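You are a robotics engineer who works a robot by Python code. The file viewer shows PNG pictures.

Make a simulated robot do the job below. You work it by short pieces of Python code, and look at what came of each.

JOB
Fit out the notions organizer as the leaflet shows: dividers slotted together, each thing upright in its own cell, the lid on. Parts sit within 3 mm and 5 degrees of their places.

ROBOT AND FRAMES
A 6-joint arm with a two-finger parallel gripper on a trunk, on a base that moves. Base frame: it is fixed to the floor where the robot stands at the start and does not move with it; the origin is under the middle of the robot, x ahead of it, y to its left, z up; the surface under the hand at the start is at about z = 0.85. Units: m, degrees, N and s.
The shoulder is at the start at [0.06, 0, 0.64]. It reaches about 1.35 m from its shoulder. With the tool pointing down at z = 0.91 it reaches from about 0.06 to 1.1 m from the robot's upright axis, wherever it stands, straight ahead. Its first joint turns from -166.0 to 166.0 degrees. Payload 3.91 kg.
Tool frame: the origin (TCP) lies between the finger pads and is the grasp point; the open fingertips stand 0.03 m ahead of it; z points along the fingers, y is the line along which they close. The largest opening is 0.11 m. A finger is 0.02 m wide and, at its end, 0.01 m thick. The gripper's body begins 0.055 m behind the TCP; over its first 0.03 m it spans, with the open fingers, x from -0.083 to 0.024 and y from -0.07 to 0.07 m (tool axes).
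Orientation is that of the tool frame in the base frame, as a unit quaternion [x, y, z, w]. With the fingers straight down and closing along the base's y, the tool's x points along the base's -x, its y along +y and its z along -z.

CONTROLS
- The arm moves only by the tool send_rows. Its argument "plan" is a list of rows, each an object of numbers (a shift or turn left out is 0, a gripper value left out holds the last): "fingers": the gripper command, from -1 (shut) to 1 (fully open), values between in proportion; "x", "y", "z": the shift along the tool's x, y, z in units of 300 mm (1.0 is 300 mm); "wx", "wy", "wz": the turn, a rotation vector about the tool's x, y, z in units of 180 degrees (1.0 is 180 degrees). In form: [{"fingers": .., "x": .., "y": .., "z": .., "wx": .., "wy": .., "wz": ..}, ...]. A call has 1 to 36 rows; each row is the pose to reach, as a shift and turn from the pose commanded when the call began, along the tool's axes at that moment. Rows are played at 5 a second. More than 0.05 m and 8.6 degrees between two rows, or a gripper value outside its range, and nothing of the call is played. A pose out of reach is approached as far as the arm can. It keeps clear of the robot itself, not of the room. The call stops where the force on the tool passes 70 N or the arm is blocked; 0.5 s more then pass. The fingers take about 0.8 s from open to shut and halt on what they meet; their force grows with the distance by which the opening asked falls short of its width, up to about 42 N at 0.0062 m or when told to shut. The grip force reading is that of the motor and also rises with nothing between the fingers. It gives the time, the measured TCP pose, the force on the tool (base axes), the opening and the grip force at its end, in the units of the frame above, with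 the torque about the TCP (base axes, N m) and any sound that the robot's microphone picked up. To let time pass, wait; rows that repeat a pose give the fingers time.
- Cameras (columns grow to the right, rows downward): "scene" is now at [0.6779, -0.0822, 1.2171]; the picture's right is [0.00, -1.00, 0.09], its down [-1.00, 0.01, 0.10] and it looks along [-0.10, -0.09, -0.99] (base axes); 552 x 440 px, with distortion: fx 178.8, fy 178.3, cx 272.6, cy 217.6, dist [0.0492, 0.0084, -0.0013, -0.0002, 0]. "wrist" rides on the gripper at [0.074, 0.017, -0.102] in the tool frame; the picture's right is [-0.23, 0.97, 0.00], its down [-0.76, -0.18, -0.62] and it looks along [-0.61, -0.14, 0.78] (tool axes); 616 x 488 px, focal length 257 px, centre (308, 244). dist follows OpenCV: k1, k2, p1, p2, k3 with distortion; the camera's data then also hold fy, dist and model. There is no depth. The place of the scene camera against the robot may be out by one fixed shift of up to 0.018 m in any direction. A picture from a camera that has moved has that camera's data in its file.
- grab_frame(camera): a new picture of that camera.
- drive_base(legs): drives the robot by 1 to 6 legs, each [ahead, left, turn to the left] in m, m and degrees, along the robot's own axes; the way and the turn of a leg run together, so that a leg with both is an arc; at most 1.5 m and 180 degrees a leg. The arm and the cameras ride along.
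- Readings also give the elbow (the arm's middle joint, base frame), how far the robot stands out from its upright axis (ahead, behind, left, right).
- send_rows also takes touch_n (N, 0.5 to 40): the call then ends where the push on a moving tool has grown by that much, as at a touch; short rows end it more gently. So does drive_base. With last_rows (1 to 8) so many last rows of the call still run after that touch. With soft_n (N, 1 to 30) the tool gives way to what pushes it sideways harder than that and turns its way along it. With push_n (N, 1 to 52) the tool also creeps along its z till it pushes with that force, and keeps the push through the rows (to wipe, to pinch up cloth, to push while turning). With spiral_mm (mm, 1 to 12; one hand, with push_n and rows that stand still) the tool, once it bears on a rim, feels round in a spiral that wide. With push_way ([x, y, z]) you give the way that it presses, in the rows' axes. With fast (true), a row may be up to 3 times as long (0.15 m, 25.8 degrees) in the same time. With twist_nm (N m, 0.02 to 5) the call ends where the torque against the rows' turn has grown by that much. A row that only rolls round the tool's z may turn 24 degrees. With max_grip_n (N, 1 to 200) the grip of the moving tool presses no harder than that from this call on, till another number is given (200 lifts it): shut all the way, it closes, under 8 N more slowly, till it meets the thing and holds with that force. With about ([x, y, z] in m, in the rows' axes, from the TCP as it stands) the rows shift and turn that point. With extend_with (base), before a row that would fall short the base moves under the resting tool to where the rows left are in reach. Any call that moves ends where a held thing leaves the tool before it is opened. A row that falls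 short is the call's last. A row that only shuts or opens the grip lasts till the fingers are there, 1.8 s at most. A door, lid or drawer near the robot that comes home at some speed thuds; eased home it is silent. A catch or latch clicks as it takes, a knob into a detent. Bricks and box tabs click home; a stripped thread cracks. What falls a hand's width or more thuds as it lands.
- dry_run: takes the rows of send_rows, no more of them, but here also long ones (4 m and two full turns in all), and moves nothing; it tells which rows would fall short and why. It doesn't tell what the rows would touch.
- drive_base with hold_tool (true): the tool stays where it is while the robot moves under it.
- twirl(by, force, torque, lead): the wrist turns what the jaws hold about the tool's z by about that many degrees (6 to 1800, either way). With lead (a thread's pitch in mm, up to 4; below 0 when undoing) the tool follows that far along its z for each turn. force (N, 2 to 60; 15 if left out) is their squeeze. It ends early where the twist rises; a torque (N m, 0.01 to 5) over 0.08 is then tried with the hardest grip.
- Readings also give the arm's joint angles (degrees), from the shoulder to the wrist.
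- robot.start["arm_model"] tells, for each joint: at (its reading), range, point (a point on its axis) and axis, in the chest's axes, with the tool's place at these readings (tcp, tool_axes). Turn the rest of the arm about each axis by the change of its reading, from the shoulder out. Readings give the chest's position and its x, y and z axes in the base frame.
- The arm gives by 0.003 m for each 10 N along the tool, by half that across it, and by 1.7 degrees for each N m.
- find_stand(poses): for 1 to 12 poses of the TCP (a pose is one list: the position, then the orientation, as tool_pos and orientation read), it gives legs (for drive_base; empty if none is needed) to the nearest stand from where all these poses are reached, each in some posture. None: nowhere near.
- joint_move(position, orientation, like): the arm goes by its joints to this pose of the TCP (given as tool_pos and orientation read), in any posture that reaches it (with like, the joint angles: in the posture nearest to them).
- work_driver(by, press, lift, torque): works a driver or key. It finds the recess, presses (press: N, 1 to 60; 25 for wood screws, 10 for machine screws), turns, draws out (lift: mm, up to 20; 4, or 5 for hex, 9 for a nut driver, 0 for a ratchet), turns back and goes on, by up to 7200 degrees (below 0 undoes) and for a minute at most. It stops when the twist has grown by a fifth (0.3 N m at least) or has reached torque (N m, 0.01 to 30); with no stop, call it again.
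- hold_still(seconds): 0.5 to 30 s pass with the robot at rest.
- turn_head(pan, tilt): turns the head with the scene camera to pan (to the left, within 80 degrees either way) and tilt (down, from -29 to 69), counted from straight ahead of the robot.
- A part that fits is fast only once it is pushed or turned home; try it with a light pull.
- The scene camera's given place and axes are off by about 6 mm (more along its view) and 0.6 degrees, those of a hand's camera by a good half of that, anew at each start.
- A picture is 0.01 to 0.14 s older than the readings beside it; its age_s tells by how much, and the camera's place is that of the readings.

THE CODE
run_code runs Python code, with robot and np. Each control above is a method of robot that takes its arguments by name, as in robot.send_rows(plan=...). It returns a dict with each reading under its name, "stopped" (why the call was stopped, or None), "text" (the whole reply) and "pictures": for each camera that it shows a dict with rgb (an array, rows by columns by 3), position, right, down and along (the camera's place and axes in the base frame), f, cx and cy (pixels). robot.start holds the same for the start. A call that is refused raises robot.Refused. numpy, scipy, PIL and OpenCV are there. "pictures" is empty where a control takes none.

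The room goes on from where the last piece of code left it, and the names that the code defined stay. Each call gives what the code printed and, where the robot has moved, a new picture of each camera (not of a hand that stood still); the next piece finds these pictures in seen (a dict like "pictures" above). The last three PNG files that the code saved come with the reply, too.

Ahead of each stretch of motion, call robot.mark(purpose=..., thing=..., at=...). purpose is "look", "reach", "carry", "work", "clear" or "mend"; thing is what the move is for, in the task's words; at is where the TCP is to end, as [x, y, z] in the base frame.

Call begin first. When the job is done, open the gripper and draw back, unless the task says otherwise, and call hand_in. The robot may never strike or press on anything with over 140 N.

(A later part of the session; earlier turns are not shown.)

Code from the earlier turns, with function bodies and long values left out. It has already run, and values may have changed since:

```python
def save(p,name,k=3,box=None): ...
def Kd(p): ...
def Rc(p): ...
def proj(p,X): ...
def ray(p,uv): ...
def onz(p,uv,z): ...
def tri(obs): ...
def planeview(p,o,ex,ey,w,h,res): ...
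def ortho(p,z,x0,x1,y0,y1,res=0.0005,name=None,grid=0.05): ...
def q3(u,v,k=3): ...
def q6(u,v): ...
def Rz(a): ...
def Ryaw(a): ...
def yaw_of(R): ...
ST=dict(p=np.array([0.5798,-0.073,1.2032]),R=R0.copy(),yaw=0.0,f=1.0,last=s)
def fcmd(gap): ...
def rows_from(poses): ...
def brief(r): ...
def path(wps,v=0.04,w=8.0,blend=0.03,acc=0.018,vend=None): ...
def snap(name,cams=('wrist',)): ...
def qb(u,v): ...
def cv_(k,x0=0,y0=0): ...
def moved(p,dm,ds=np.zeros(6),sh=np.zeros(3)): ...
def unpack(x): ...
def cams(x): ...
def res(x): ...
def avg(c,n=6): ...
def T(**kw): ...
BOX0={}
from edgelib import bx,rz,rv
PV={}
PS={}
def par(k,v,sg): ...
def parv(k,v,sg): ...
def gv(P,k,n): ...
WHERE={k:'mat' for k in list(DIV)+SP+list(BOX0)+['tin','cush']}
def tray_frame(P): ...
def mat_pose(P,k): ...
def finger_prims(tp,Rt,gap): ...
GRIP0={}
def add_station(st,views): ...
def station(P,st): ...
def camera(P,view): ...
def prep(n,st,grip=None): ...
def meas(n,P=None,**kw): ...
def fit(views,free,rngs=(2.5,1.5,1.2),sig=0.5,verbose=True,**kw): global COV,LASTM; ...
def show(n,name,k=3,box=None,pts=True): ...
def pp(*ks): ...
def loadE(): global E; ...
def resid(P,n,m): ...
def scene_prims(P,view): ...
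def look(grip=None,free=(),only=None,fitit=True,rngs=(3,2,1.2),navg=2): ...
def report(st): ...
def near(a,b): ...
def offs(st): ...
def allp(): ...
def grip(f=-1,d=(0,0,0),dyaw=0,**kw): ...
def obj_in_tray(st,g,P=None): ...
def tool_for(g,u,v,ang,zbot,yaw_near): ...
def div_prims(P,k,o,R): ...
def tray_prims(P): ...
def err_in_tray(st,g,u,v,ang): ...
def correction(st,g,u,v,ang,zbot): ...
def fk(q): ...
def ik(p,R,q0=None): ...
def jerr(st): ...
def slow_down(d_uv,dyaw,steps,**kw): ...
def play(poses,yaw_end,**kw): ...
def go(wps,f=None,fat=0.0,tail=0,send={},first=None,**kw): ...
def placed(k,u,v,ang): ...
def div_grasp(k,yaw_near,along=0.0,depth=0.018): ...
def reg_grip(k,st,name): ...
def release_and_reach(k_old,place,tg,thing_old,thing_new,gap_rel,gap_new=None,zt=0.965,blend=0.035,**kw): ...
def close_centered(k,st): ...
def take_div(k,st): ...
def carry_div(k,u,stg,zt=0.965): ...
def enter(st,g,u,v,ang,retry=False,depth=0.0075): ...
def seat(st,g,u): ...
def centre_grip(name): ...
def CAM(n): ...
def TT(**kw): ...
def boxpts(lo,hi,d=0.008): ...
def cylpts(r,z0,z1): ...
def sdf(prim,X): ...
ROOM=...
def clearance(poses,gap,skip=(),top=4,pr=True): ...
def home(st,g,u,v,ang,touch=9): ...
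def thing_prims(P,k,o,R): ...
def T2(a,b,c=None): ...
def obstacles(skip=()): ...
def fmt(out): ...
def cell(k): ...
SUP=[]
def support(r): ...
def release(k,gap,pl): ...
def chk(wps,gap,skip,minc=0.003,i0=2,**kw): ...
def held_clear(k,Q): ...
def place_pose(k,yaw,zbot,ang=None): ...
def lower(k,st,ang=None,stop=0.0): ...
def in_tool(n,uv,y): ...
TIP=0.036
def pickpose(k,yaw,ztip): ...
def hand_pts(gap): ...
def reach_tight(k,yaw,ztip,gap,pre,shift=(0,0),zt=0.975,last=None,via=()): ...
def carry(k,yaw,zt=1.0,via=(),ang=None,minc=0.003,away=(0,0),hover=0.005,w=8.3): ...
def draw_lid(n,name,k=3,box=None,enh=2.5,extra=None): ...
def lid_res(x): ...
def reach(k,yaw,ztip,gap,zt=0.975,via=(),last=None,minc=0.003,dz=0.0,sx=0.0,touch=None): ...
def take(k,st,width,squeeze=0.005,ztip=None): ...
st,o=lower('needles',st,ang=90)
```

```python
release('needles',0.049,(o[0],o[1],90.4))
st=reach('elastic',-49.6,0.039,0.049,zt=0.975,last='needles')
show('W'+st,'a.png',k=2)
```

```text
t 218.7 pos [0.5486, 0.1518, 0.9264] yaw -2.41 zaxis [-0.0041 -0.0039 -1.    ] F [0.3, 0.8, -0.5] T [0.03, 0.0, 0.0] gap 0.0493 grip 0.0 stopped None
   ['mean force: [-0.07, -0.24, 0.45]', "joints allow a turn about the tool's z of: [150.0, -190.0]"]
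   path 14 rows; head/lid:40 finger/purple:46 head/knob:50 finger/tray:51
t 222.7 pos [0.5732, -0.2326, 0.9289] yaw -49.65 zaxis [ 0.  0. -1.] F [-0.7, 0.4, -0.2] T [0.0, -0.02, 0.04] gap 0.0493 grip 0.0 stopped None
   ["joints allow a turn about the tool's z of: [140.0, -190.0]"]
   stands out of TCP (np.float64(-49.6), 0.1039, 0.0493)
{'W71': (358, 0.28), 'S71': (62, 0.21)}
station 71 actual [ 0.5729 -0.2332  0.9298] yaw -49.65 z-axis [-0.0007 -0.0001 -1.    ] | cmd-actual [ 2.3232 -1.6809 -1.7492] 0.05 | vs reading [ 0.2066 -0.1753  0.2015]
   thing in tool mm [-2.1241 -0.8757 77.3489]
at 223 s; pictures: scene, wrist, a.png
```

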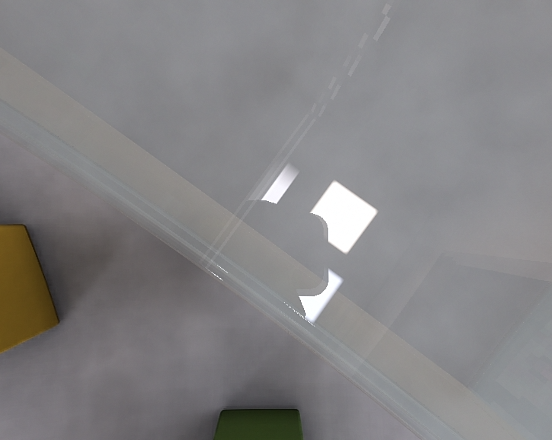

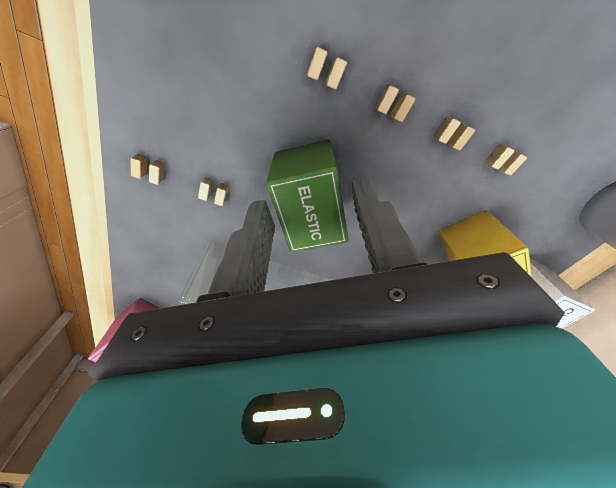

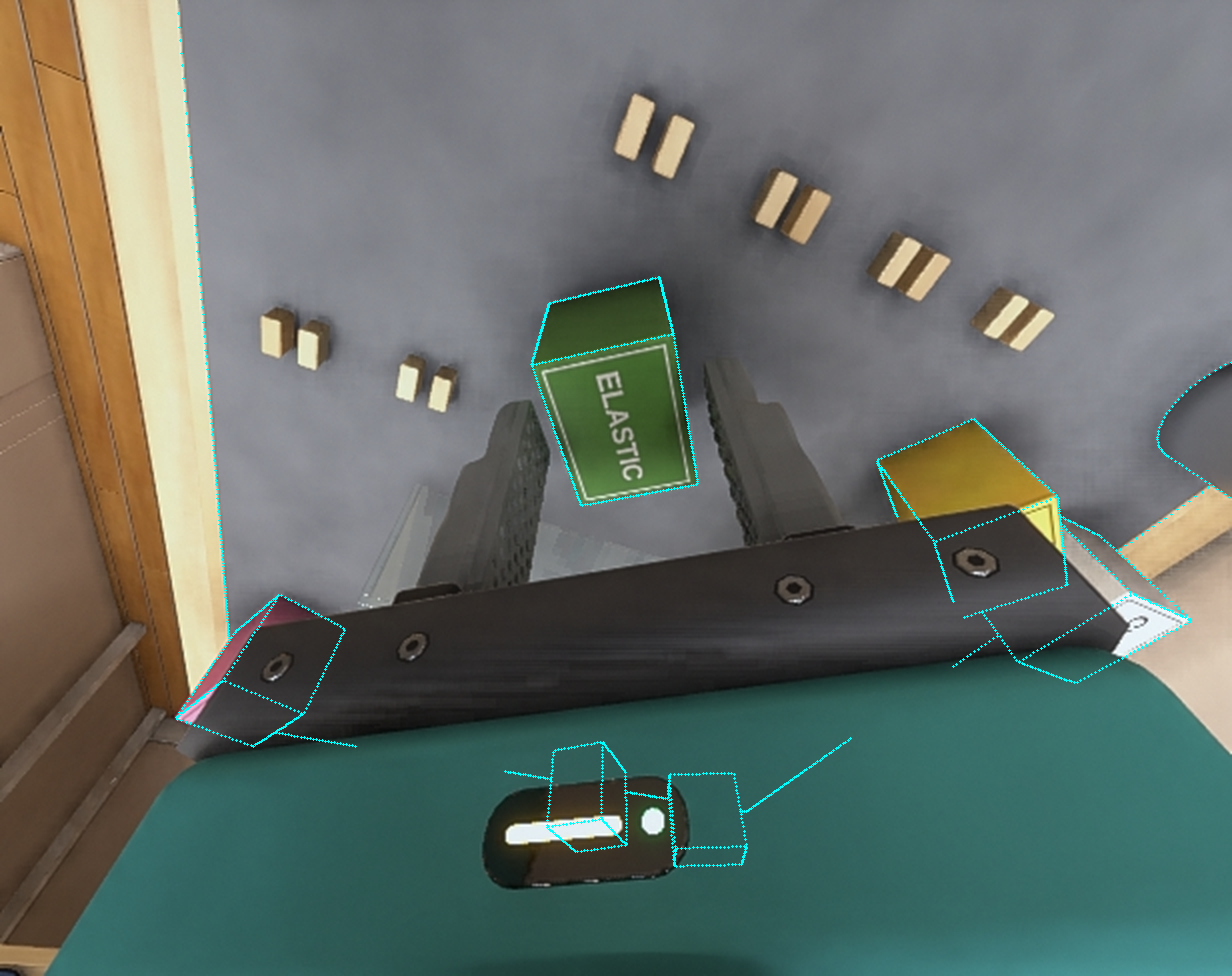

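```python
OFF_MAT=np.array([.0018,-.0004,-.0008,0]);OFF_TRAY=np.array([.0012,-.0006,0,0])
take('elastic',st,PV['bw'],ztip=0.0392)
print(place_pose('elastic',-2.6,PV['zf'],-90))
st=carry('elastic',-2.6,zt=1.0,ang=-90)
show('W'+st,'a.png',k=2)
```

```text
thing in tool mm [-2.1241 -0.8757 77.3489]
t 223.7 pos [0.5719, -0.2337, 0.9297] yaw -49.65 zaxis [-0.0018  0.0008 -1.    ] F [-0.7, -0.2, 1.2] T [-0.02, 0.0, -0.03] gap 0.0378 grip 26.7 stopped None
   ['mean force: [0.12, -0.16, 0.97]', "joints allow a turn about the tool's z of: [140.0, -190.0]"]
[ 0.5411  0.0556  0.9273 -2.6328]
   path 12 rows; finger/purple:36 finger/blue:37 finger/tray:44 finger/d1:48
   held clears [('tray', np.float64(5.3)), ('purple', np.float64(8.9)), ('d1', np.float64(9.6)), ('l1', np.float64(9.9))]
t 227.2 pos [0.5398, 0.056, 0.9686] yaw -2.64 zaxis [ 0.002  0.002 -1.   ] F [-0.1, -0.3, -0.9] T [0.0, 0.01, 0.05] gap 0.0378 grip 27.3 stopped None
   ["joints allow a turn about the tool's z of: [160.0, -180.0]"]
{'W72': (1349, 0.21), 'S72': (526, 0.38)}
station 72 actual [0.5403 0.057  0.9688] yaw -2.61 z-axis [ 0.0024  0.0009 -1.    ] | cmd-actual [ 2.0147 -2.0068 -0.5729] -0.02 | vs reading [-0.002   0.8296 -0.1055]
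g_elastic -0.0024(±0.0001) -0.0000(±0.0001) 0.0760(±0.0001) 0.0030(±0.0030) -0.0073(±0.0024) 0.0006(±0.0026)
in tray: du -1.41 dv -0.45 mm  dyaw -0.01  bottom 40.6 mm over floor (rim 35.9) tilt [-0.11 -0.55]
at 227 s; pictures: scene, wrist, a.png
```

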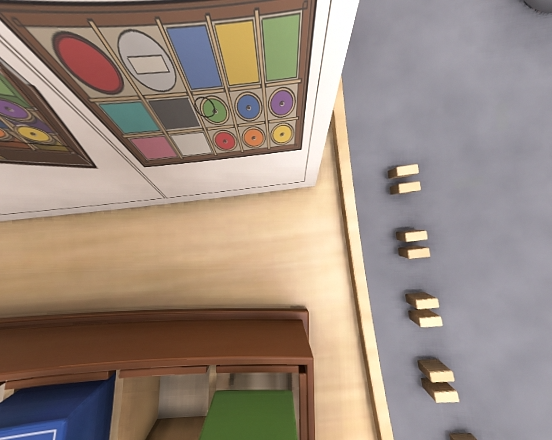

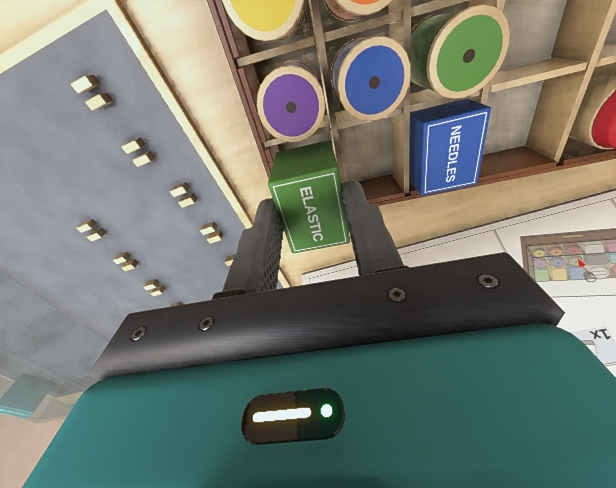

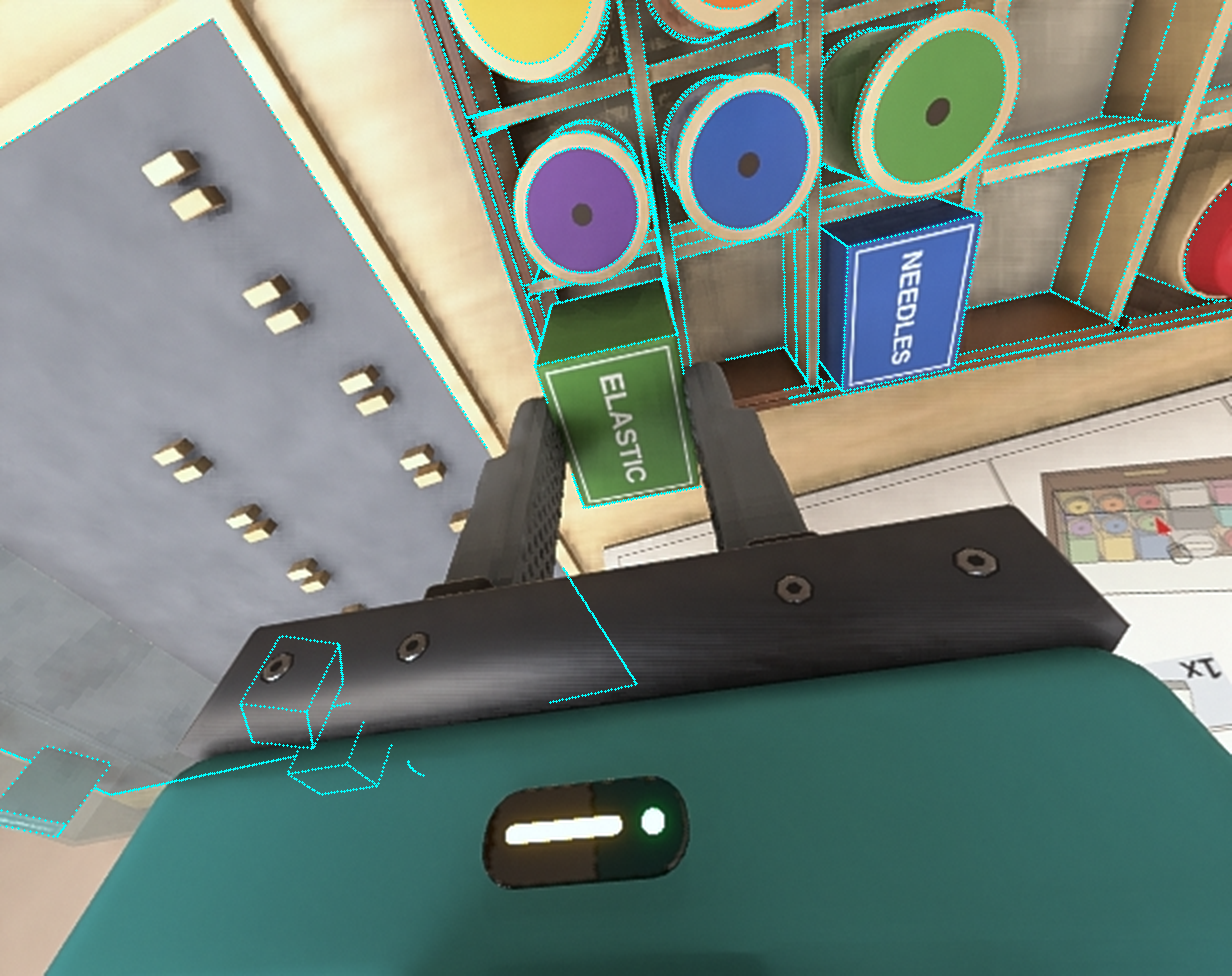

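```python
st,o=lower('elastic',st,ang=-90)
pp('in_needles')
```

```text
t 230.0 pos [0.541, 0.0539, 0.9293] yaw -2.64 zaxis [ 0.     0.002 -1.   ] F [1.2, -0.1, 0.6] T [0.02, -0.03, 0.05] gap 0.0378 grip 27.3 stopped stopped in row 12: the force on the tool changed by as much as was asked; the commanded pose now lies on the row's line, as far along as the tool got
   ["joints allow a turn about the tool's z of: [160.0, -180.0]", "stopped in row 12: the force on the tool changed by as much as was asked; the commanded pose now lies on the row's line, as far along as the tool got"]
{'W73': (1377, 0.23), 'S73': (174, 0.72)}
station 73 actual [0.5408 0.0542 0.9287] yaw -2.63 z-axis [ 0.0014  0.0009 -1.    ] | cmd-actual [ 1.7102 -0.2153  0.6316] 0.01 | vs reading [-0.2888  0.6084 -0.6504]
in tray: du 1.30 dv 0.43 mm  dyaw 0.20  bottom -0.1 mm over floor (rim 35.9) tilt [-0.01 -0.34]
in_needles 0.0117(±0.0000) 0.0485(±0.0000) 90.4429(±0.0000) -0.0002(±0.0000)
at 230 s; pictures: scene, wrist
```

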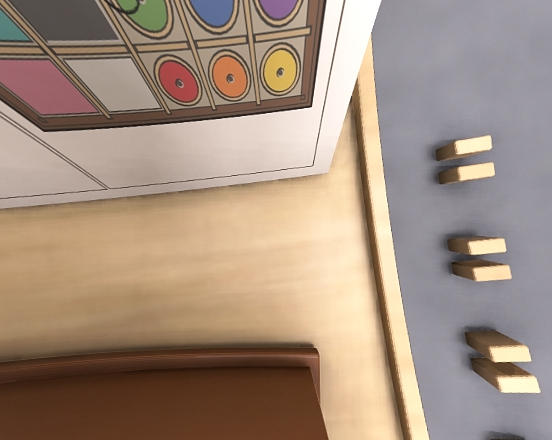

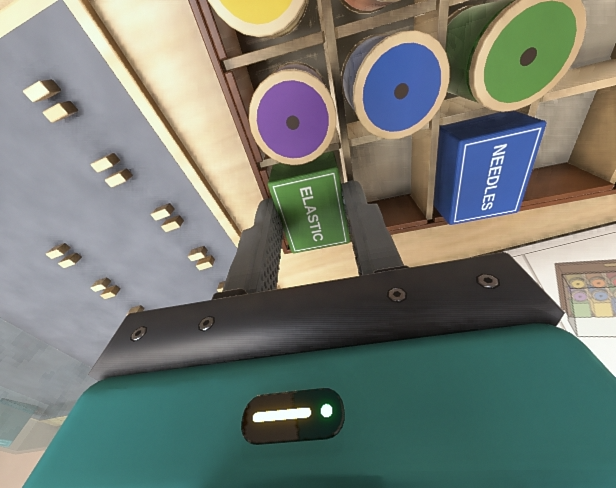

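```python
release('elastic',0.049,(o[0],o[1],-89.8))
for yaw in (85,90,95,100):
    q=pickpose('tin',yaw,0.039);print(yaw,end='');clearance([q+[0,0,a,0] for a in (0,0.02,0.04,0.06)],0.062,skip=['tin'])
print(ROOM)
print(SUP)
```

```text
t 230.6 pos [0.5409, 0.0541, 0.9292] yaw -2.64 zaxis [ 0.     0.002 -1.   ] F [0.5, -0.6, -0.4] T [0.0, 0.01, 0.04] gap 0.0485 grip 0.1 stopped None
   ['mean force: [-0.28, 0.29, 0.33]', "joints allow a turn about the tool's z of: [160.0, -180.0]"]
85  clearance mm: [('rail', 'buttons', np.float64(8.9)), ('wrist', 'buttons', np.float64(8.9)), ('rail', 'picture', np.float64(10.8)), ('wrist', 'picture', np.float64(14.2))]
90  clearance mm: [('rail', 'buttons', np.float64(7.2)), ('wrist', 'buttons', np.float64(7.9)), ('rail', 'picture', np.float64(13.2)), ('wrist', 'picture', np.float64(14.1))]
95  clearance mm: [('rail', 'buttons', np.float64(5.9)), ('wrist', 'buttons', np.float64(9.4)), ('finger', 'buttons', np.float64(13.2)), ('rail', 'picture', np.float64(13.9))]
100  clearance mm: [('rail', 'buttons', np.float64(4.1)), ('wrist', 'buttons', np.float64(8.0)), ('rail', 'picture', np.float64(12.1)), ('finger', 'buttons', np.float64(13.8))]
[(0, array([0.9302, 0.0784, 1.3   ]), array([[ 0.9965, -0.084 ,  0.    ],
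       [ 0.084 ,  0.9965,  0.    ],
       [ 0.    ,  0.    ,  1.    ]]), array([0.0665, 1.    , 0.5   ]), 'wall', True), (0, array([ 0.9016, -0.2551,  1.1345]), array([[ 0.9965, -0.084 ,  0.    ],
       [ 0.084 ,  0.9965,  0.    ],
       [ 0.    ,  0.    ,  1.    ]]), array([0.023 , 0.134 , 0.1355]), 'picture', True), (0, array([0.7407, 0.2306, 0.9727]), array([[ 0.8494, -0.084 ,  0.521 ],
       [ 0.0716,  0.9965,  0.0439],
       [-0.5228, -0.    ,  0.8524]]), array([0.007 , 0.216 , 0.1485]), 'leaflet', True), (0, array([0.6057, 0.5528, 1.15  ]), array([[ 0.9965, -0.084 ,  0.    ],
       [ 0.084 ,  0.9965,  0.    ],
       [ 0.    ,  0.    ,  1.    ]]), array([0.35, 0.1 , 0.65]), 'leftwall', True), (0, array([ 0.8976, -0.2555,  1.1325]), array([[ 0.9965, -0.084 ,  0.    ],
       [ 0.084 ,  0.9965,  0.    ],
       [ 0.    ,  0.    ,  1.    ]]), array([0.027 , 0.105 , 0.1075]), 'buttons', True)]
[(np.float64(-47.5), 0.1083, 0.0512), (np.float64(-47.4), 0.108, 0.0376), (np.float64(-67.8), 0.0767, 0.0495), (np.float64(-48.0), 0.1069, 0.0373), (np.float64(-112.2), 0.0661, 0.0506), (np.float64(-137.5), 0.0908, 0.0371), (np.float64(-150.0), 0.0948, 0.0524), (np.float64(-137.7), 0.0902, 0.0376), (np.float64(-146.8), 0.0941, 0.0528), (np.float64(-137.8), 0.0893, 0.0377), (np.float64(-91.1), 0.0545, 0.0507), (np.float64(-91.1), 0.0547, 0.0507), (np.float64(-158.2), 0.0964, 0.0637), (np.float64(-151.8), 0.0957, 0.0471), (np.float64(-49.6), 0.1039, 0.0493)]
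at 231 s; pictures: scene, wrist
```

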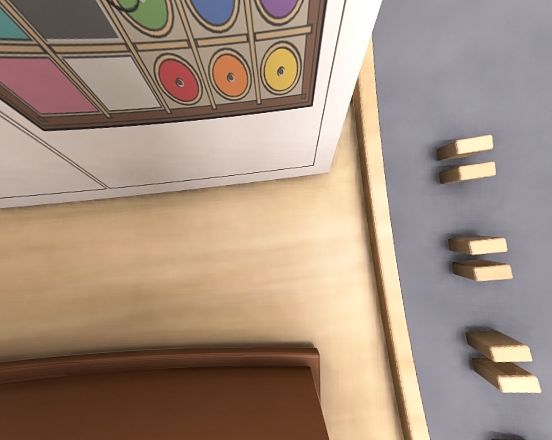

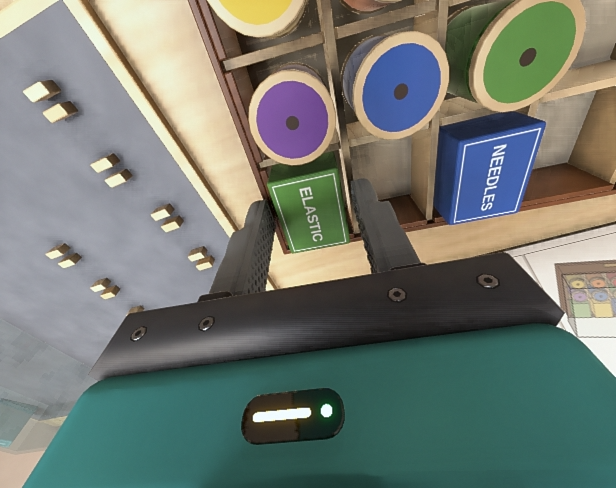

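```python
st=reach_tight('tin',90,0.0392,0.063,pre=(-0.009,0,0.028),shift=(-0.001,0),zt=0.975,last='elastic',via=[(0.63,-0.10,0.975,55)])
tp,Rt=station(PV,st);o,R=mat_pose(PV,'tin');print('   thing in tool mm',Rt.T@(o-tp)*1e3,PV['tin.2'])
show('W'+st,'a.png',k=2)
```

```text
path 16 rows; rail/buttons:15 wrist/buttons:16 rail/picture:21 wrist/picture:22
t 234.2 pos [0.7889, -0.1438, 0.9529] yaw 89.92 zaxis [ 0.      0.0028 -1.    ] F [0.8, -0.5, 0.2] T [-0.01, 0.0, 0.0] gap 0.0634 grip 0.1 stopped None
   ["joints allow a turn about the tool's z of: [270.0, -70.0]"]
   stands out of TCP (np.float64(89.9), 0.0541, 0.0634)
   path 7 rows; rail/buttons:7 wrist/buttons:7 rail/picture:12 wrist/picture:13
t 236.9 pos [0.7987, -0.1435, 0.9248] yaw 89.92 zaxis [ 0.      0.0028 -1.    ] F [-0.3, 0.2, -0.4] T [0.01, -0.03, -0.01] gap 0.0634 grip 0.1 stopped None
   ["joints allow a turn about the tool's z of: [270.0, -70.0]"]
   stands out of TCP (np.float64(89.9), 0.0533, 0.0634)
{'W74': (482, 0.36), 'S74': (132, 0.19)}
station 74 actual [ 0.7987 -0.1433  0.9257] yaw 89.91 z-axis [ 0.0026  0.0017 -1.    ] | cmd-actual [ 0.9564 -0.2555  1.1454] 0.09 | vs reading [0.1262 0.1671 0.6304]
   thing in tool mm [-0.2471  0.0626 73.2552] 74.50373345389704
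at 237 s; pictures: scene, wrist, a.png
```

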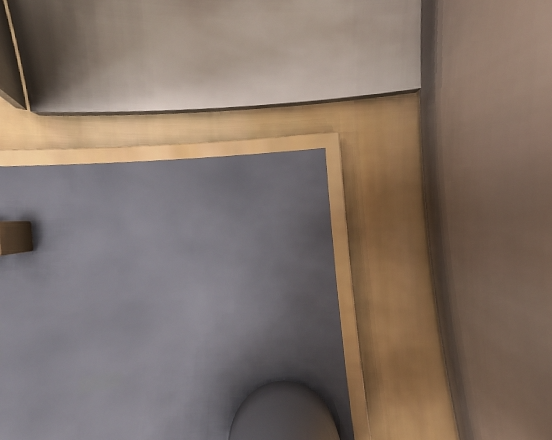

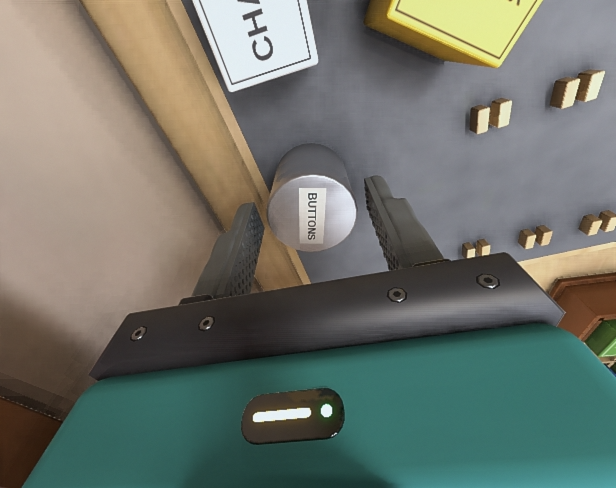

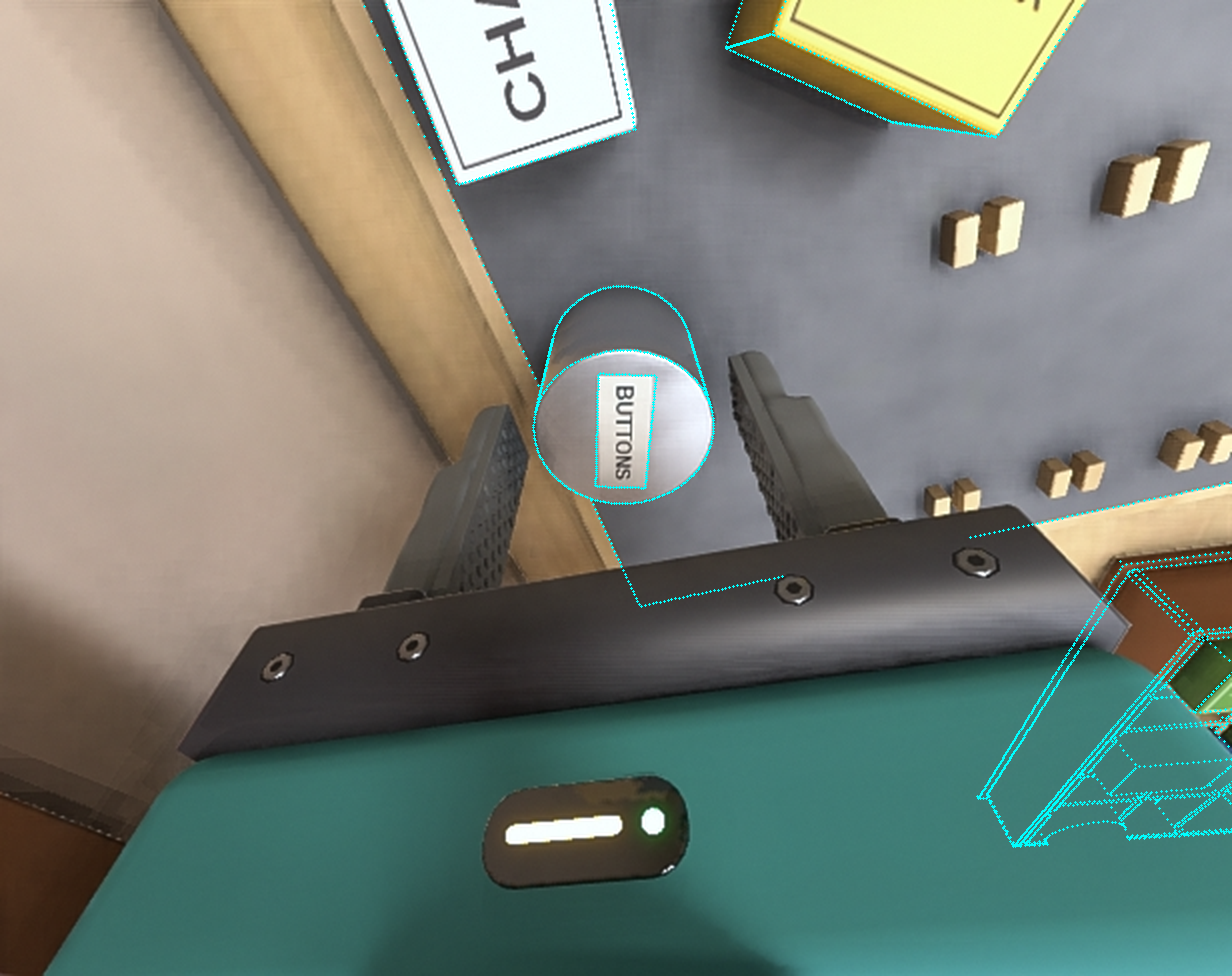

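```python
take('tin',st,2*PV['rt'],ztip=0.039)
print(place_pose('tin',-78,PV['zf'],0))
st=carry('tin',-78,zt=1.0,ang=0,away=(-0.025,0),via=[(0.62,-0.08,1.0,55)])
show('W'+st,'a.png',k=2)
```

```text
thing in tool mm [-0.2471  0.0626 73.2552]
t 238.5 pos [0.7987, -0.1422, 0.9274] yaw 89.92 zaxis [ 0.      0.0028 -1.    ] F [0.0, -0.8, 0.2] T [-0.01, 0.02, 0.0] gap 0.0497 grip 25.5 stopped None
   ['mean force: [-0.05, 0.13, -0.02]', "joints allow a turn about the tool's z of: [270.0, -70.0]"]
[  0.5501   0.2056   0.9271 -77.2265]
   path 26 rows; rail/buttons:11 wrist/buttons:12 rail/picture:17 wrist/picture:18
   held clears [('tray', np.float64(5.3)), ('needles', np.float64(9.0)), ('d3', np.float64(9.3)), ('l1', np.float64(10.0))]
t 244.8 pos [0.5494, 0.2066, 0.9669] yaw -77.09 zaxis [-0.0044  0.0009 -1.    ] F [-0.7, 0.5, -0.2] T [0.0, -0.01, 0.02] gap 0.0497 grip 25.2 stopped None
   ["joints allow a turn about the tool's z of: [70.0, -270.0]"]
{'W75': (1428, 0.31), 'S75': (1429, 0.29)}
station 75 actual [0.5499 0.2061 0.9665] yaw -77.11 z-axis [-0.005   0.0005 -1.    ] | cmd-actual [ 1.395  -1.1056  1.5214] -0.11 | vs reading [ 0.223   0.3567 -0.374 ]
g_tin -0.0002(±0.0001) -0.0003(±0.0001) 0.0766(±0.0002) -0.0100(±0.0027) 0.0182(±0.0024) -0.0043(±0.0068)
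in tray: du -0.45 dv -0.85 mm  dyaw 0.36  bottom 37.7 mm over floor (rim 35.9) tilt [1.17 0.01]
at 245 s; pictures: scene, wrist, a.png
```

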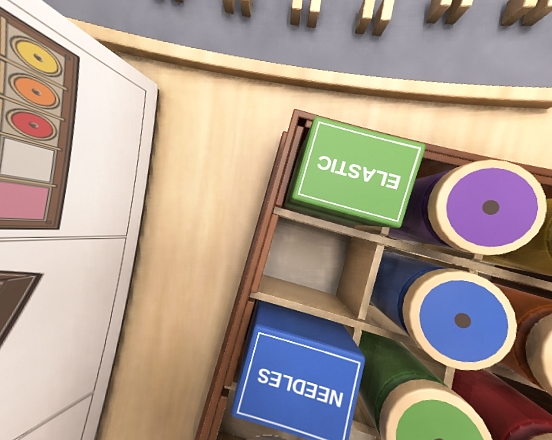

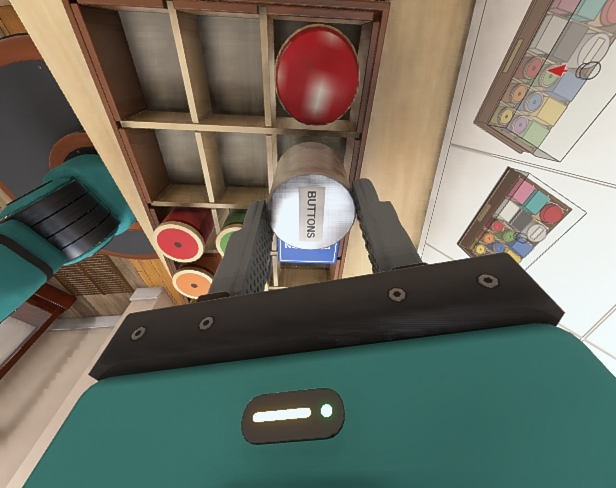

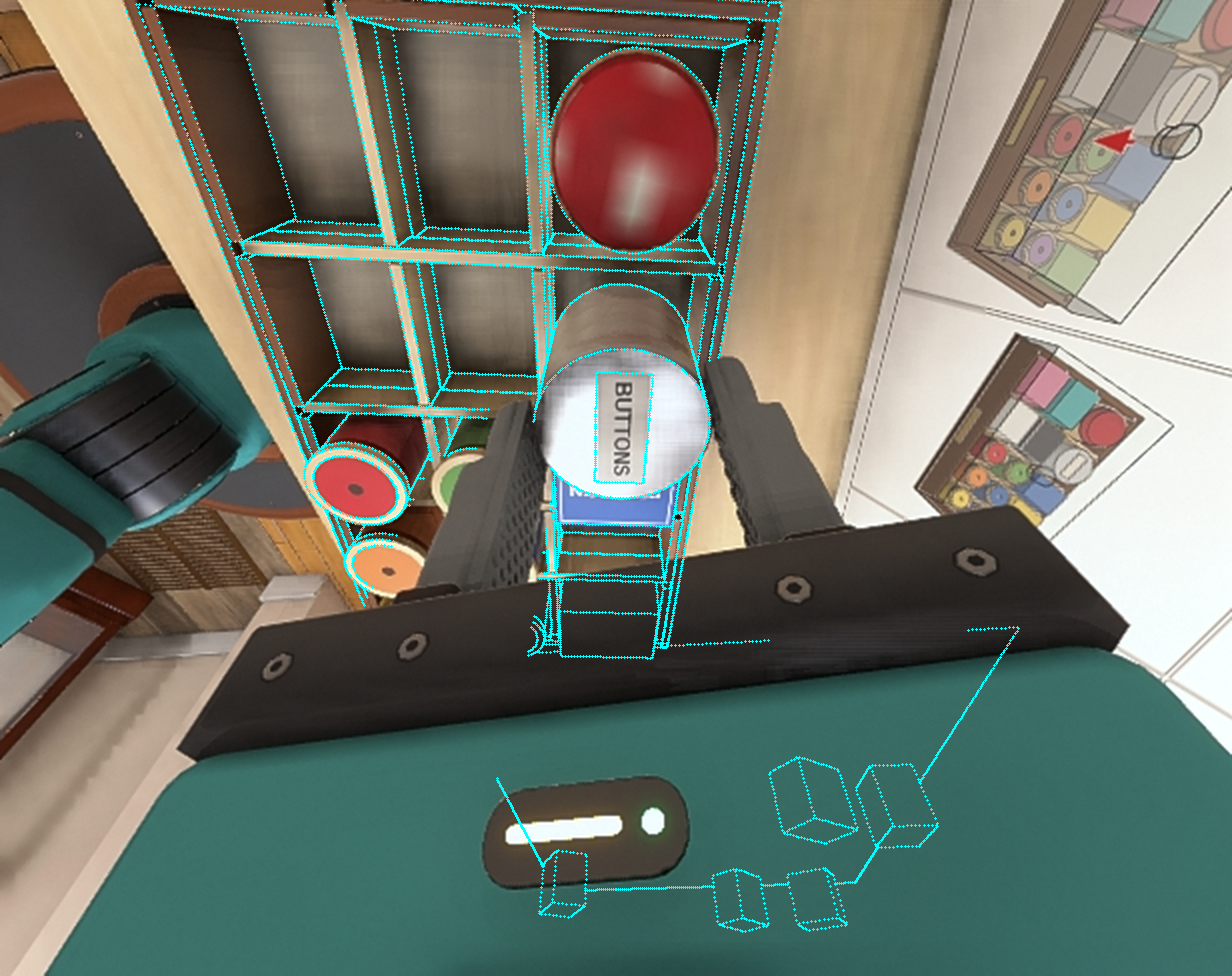

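```python
st,o=lower('tin',st,ang=0)
for k in ['needles','elastic','cush']: pp('in_'+k)
```

```text
t 247.5 pos [0.5495, 0.205, 0.9283] yaw -77.66 zaxis [-0.0044  0.001  -1.    ] F [0.5, -0.1, -0.8] T [0.02, -0.06, 0.01] gap 0.0497 grip 25.7 stopped None
   ["joints allow a turn about the tool's z of: [70.0, -270.0]"]
{'W76': (1387, 0.33), 'S76': (1036, 0.48)}
station 76 actual [0.5495 0.2049 0.9275] yaw -77.59 z-axis [-0.0065 -0.0007 -1.    ] | cmd-actual [2.4871 0.0145 0.7089] 0.00 | vs reading [-0.0016 -0.0943 -0.3716]
in tray: du 0.64 dv -1.20 mm  dyaw -0.13  bottom -0.6 mm over floor (rim 35.9) tilt [1.09 0.1 ]
in_needles 0.0115(±0.0000) 0.0481(±0.0000) 90.2472(±0.0000) -0.0003(±0.0000)
in_elastic 0.1094(±0.0000) 0.0480(±0.0000) -89.8813(±0.0000) 0.0002(±0.0000)
in_cush -0.1025(±0.0000) 0.0481(±0.0000) -0.0000(±0.0000) 0.0000(±0.0000)
at 247 s; pictures: scene, wrist
```

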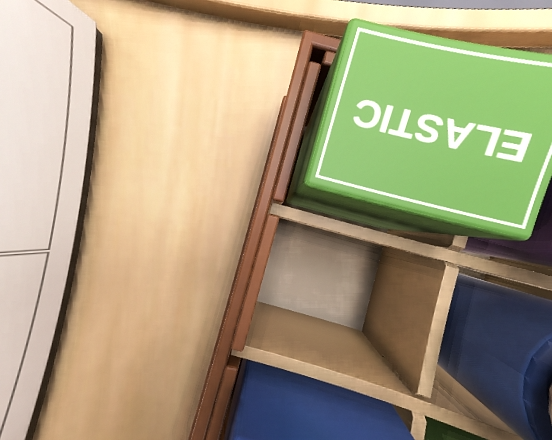

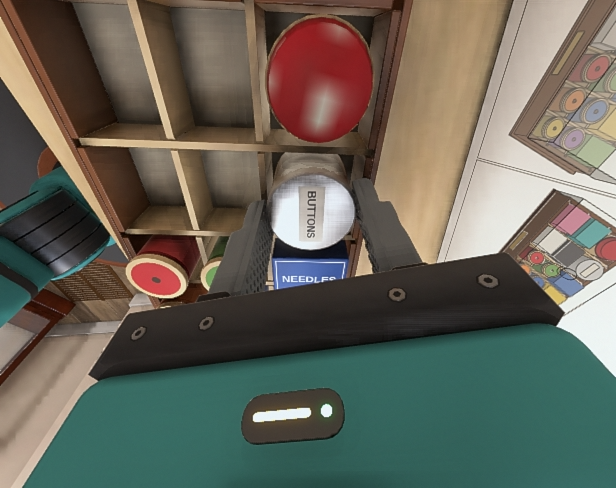

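```python
release('tin',0.061,(o[0],o[1],0))
st=reach('snaps',-59.5,0.0392,0.062,zt=0.98,last='tin')
show('W'+st,'a.png',k=2)
```

```text
t 248.0 pos [0.5489, 0.2043, 0.9281] yaw -77.66 zaxis [ 0.0044 -0.001  -1.    ] F [0.5, 0.1, -0.5] T [0.02, -0.01, 0.02] gap 0.0607 grip 0.1 stopped None
   ['mean force: [0.0, -0.21, -0.33]', "joints allow a turn about the tool's z of: [70.0, -270.0]"]
   path 23 rows; finger/lid:20 finger/hooks:24 head/wall:26 finger/knob:31
t 253.8 pos [0.7993, -0.5296, 0.9266] yaw -59.49 zaxis [ 0.  0. -1.] F [0.5, -0.1, -0.5] T [-0.02, -0.01, -0.03] gap 0.0617 grip 0.2 stopped None
   ["joints allow a turn about the tool's z of: [140.0, -190.0]"]
   stands out of TCP (np.float64(-59.5), 0.0923, 0.0617)
{'W77': (414, 0.21), 'S77': (10, 0.39)}
station 77 actual [ 0.8005 -0.5289  0.9273] yaw -59.40 z-axis [-0.002   0.0006 -1.    ] | cmd-actual [ 1.1694  0.35   -0.4807] -0.10 | vs reading [0.5778 0.8518 0.4509]
   thing in tool mm [ 0.7051  0.5522 74.8811]
at 254 s; pictures: scene, wrist, a.png
```

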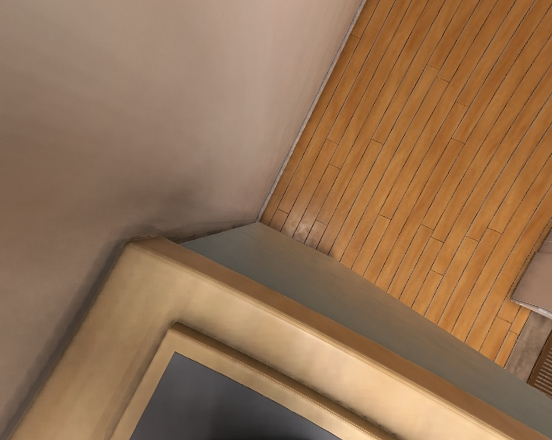

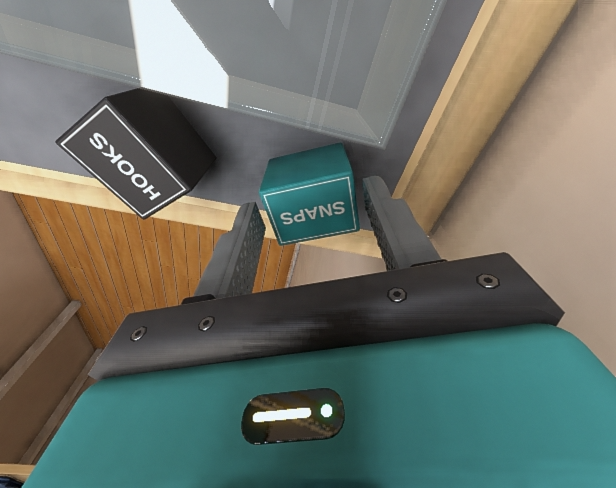

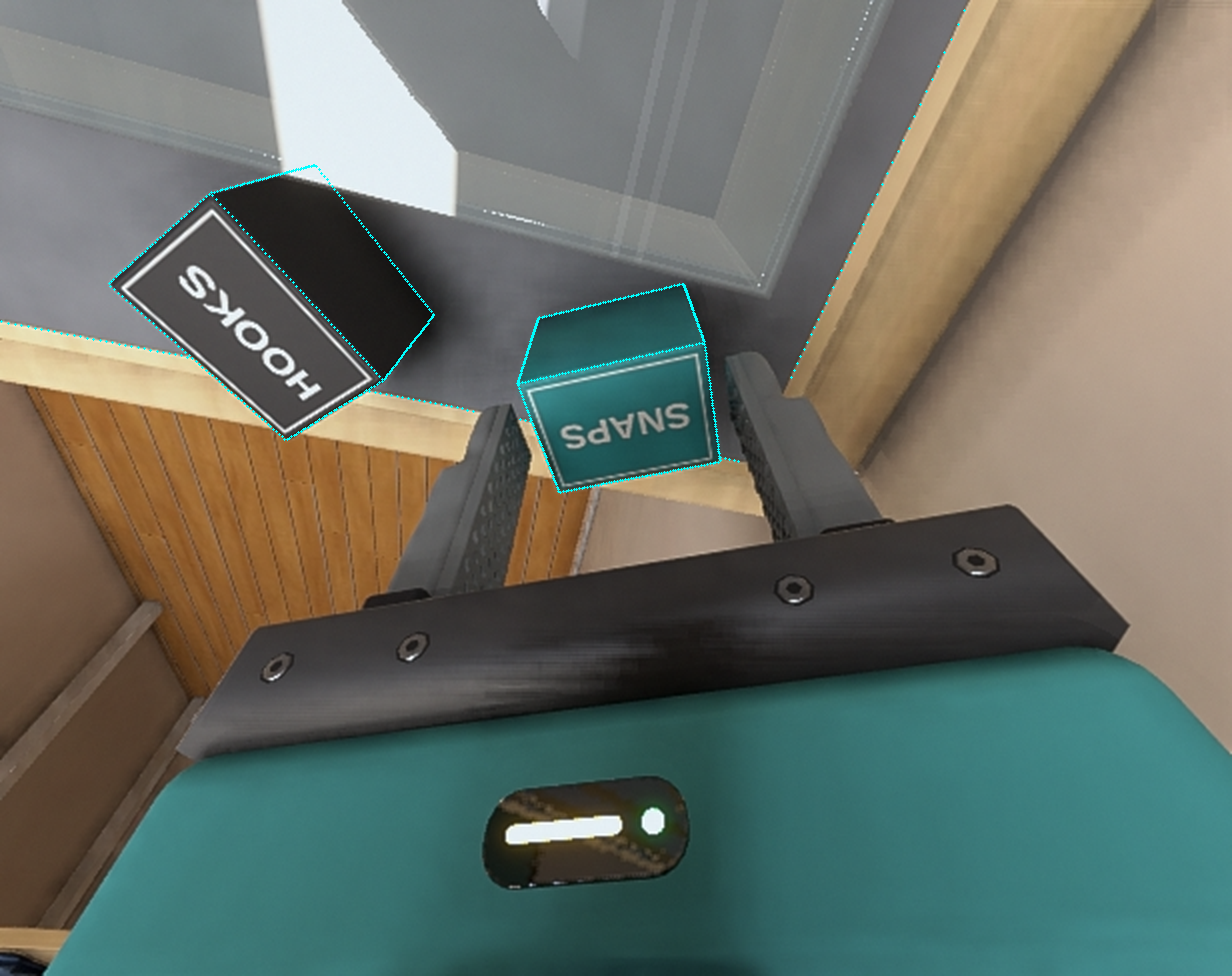

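```python
take('snaps',st,PV['bl'],ztip=0.0392)
print(place_pose('snaps',-2.6,PV['zf'],0))
st=carry('snaps',-2.6,zt=1.03,ang=0,away=(-0.008,-0.004),via=[(0.66,-0.2,1.03,-45)])
show('W'+st,'a.png',k=2)
```

```text
thing in tool mm [ 0.7051  0.5522 74.8811]
t 254.4 pos [0.8002, -0.5296, 0.927] yaw -59.23 zaxis [-0.0008  0.0027 -1.    ] F [-1.0, -0.3, 0.4] T [-0.02, 0.01, 0.01] gap 0.0491 grip 26.8 stopped None
   ['mean force: [0.0, 0.07, 0.33]', "joints allow a turn about the tool's z of: [140.0, -190.0]"]
[ 0.4996  0.2677  0.927  -2.6328]
   path 26 rows; finger/lid:22 head/wall:28 finger/hooks:30 finger/tin:36
   held clears [('tray', np.float64(6.1)), ('cush', np.float64(9.0)), ('l1', np.float64(9.1)), ('d4', np.float64(9.7))]
t 260.8 pos [0.4977, 0.2694, 0.9674] yaw -2.52 zaxis [ 0.     0.002 -1.   ] F [-0.3, -0.1, -0.3] T [0.0, -0.03, -0.02] gap 0.0492 grip 26.0 stopped None
   ["joints allow a turn about the tool's z of: [130.0, -200.0]"]
{'W78': (1814, 0.23), 'S78': (953, 0.39)}
station 78 actual [0.4985 0.2696 0.9685] yaw -2.51 z-axis [ 0.0001 -0.0012 -1.    ] | cmd-actual [ 2.3736 -2.5157 -0.6262] -0.12 | vs reading [0.0577 0.2857 0.001 ]
g_snaps 0.0004(±0.0001) 0.0000(±0.0001) 0.0745(±0.0001) -0.0084(±0.0035) -0.0066(±0.0023) -0.0091(±0.0033)
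in tray: du -1.80 dv -0.96 mm  dyaw 0.64  bottom 41.9 mm over floor (rim 35.9) tilt [ 0.42 -0.38]
at 261 s; pictures: scene, wrist, a.png
```

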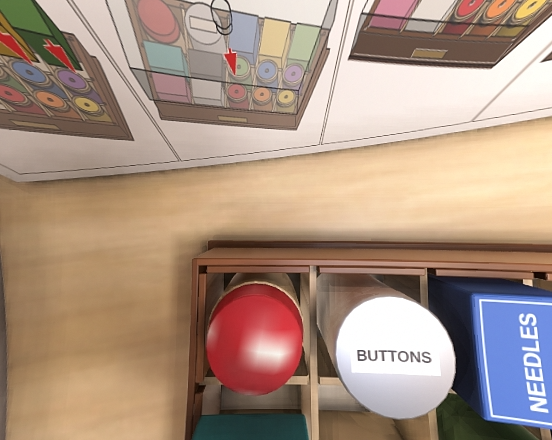

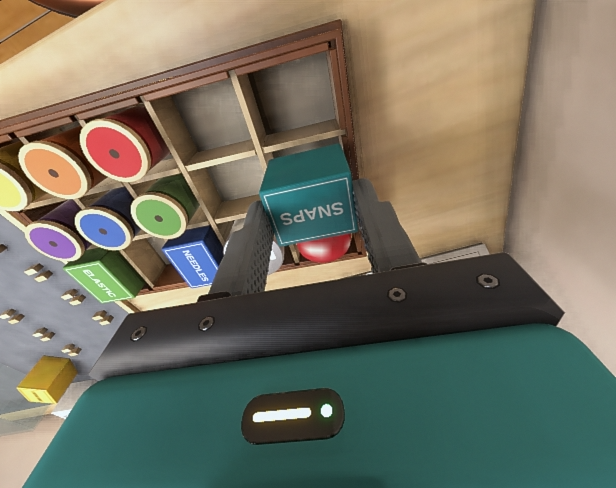

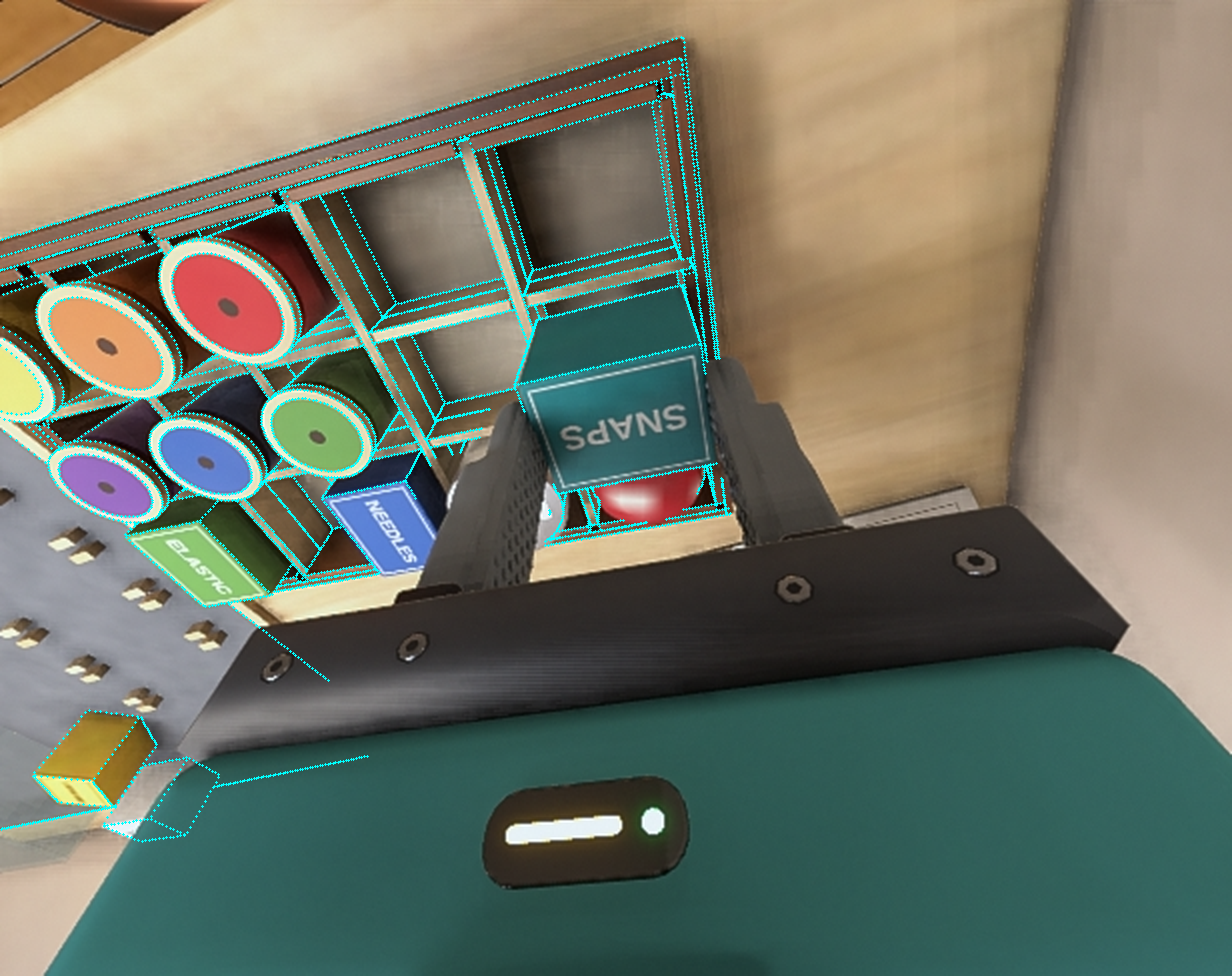

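```python
OFF_TRAY=np.array([.0016,-.0007,0,0])
def lower(k,st,ang=None,stop=0.0,kk=0.6,bias=(0,0)):
    g='g_'+k;u,v=cell(k);o,R=obj_in_tray(st,g);to,tR=tray_frame(PV);dev=(offs(st)-OFF_TRAY)*kk
    mid=o+R[:,2]*0.012
    d=np.array([u-mid[0],v-mid[1]])-(tR.T@dev[:3])[:2]+bias
    dy=0 if ang is None else -(near(np.degrees(np.arctan2(R[1,0],R[0,0])),ang)-ang)
    h=o[2]-PV['zf']-stop
    if stop: tailz=[0.003,0.0015];rest=h-0.003-0.0045
    else: tailz=[0.003,0.0015,0.001,0.001];rest=h-0.003-0.0045
    n=int(np.ceil(rest/0.005));r=slow_down(d,dy,[0.003]+[rest/n]*n+tailz,touch_n=4)
    st=look(g,[g]);o,a=err_in_tray(st,g,u,v,ang or 0);return st,o
st,o=lower('snaps',st,ang=0)
pp('in_tin')
```

```text
t 263.5 pos [0.4995, 0.2691, 0.928] yaw -3.09 zaxis [-0.0021 -0.0019 -1.    ] F [-0.3, -1.2, 1.3] T [0.01, -0.01, -0.03] gap 0.0492 grip 25.8 stopped stopped in row 11: the force on the tool changed by as much as was asked; the commanded pose now lies on the row's line, as far along as the tool got
   ["joints allow a turn about the tool's z of: [130.0, -200.0]", "stopped in row 11: the force on the tool changed by as much as was asked; the commanded pose now lies on the row's line, as far along as the tool got"]
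{'W79': (1685, 0.26), 'S79': (553, 0.38)}
station 79 actual [0.4993 0.2677 0.9274] yaw -3.13 z-axis [-0.0006 -0.0019 -1.    ] | cmd-actual [ 2.0855 -1.2833  0.589 ] -0.14 | vs reading [-0.2372 -0.045  -0.0273]
in tray: du -0.00 dv -0.06 mm  dyaw -0.08  bottom -2.4 mm over floor (rim 35.9) tilt [0.04 0.68]
in_tin -0.0412(±0.0000) 0.0456(±0.0000) 1.1411(±0.0000) -0.0009(±0.0000)
at 264 s; pictures: scene, wrist
```

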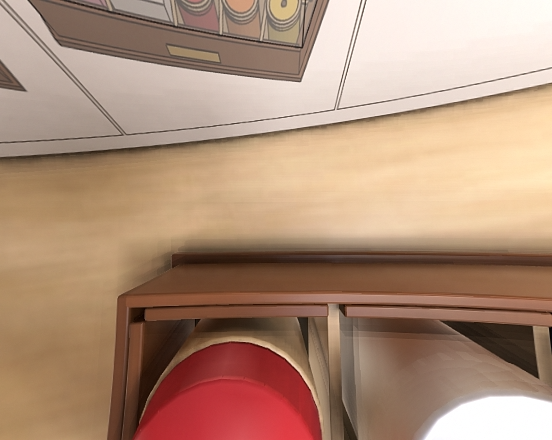

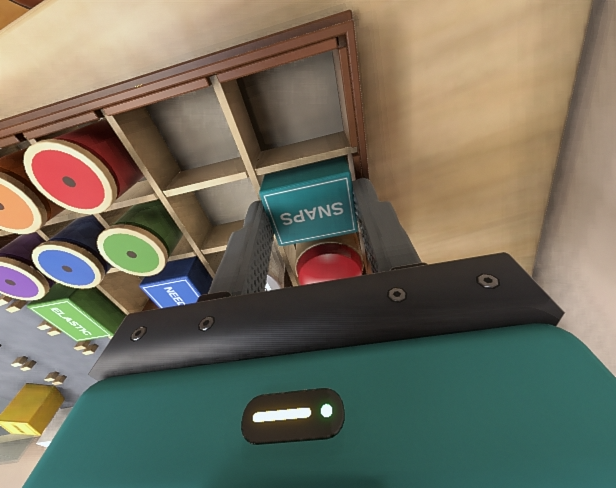

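```python
show('S78','a.png',k=5,box=(180,230,552,440));show('S79','b.png',k=3,box=(100,230,552,440))
print(PS['in_tin.0'],PS['in_tin.1'],PS['in_tin.3'])
```

```text
0.001 0.001 0.001
at 264 s; pictures: a.png, b.png
```

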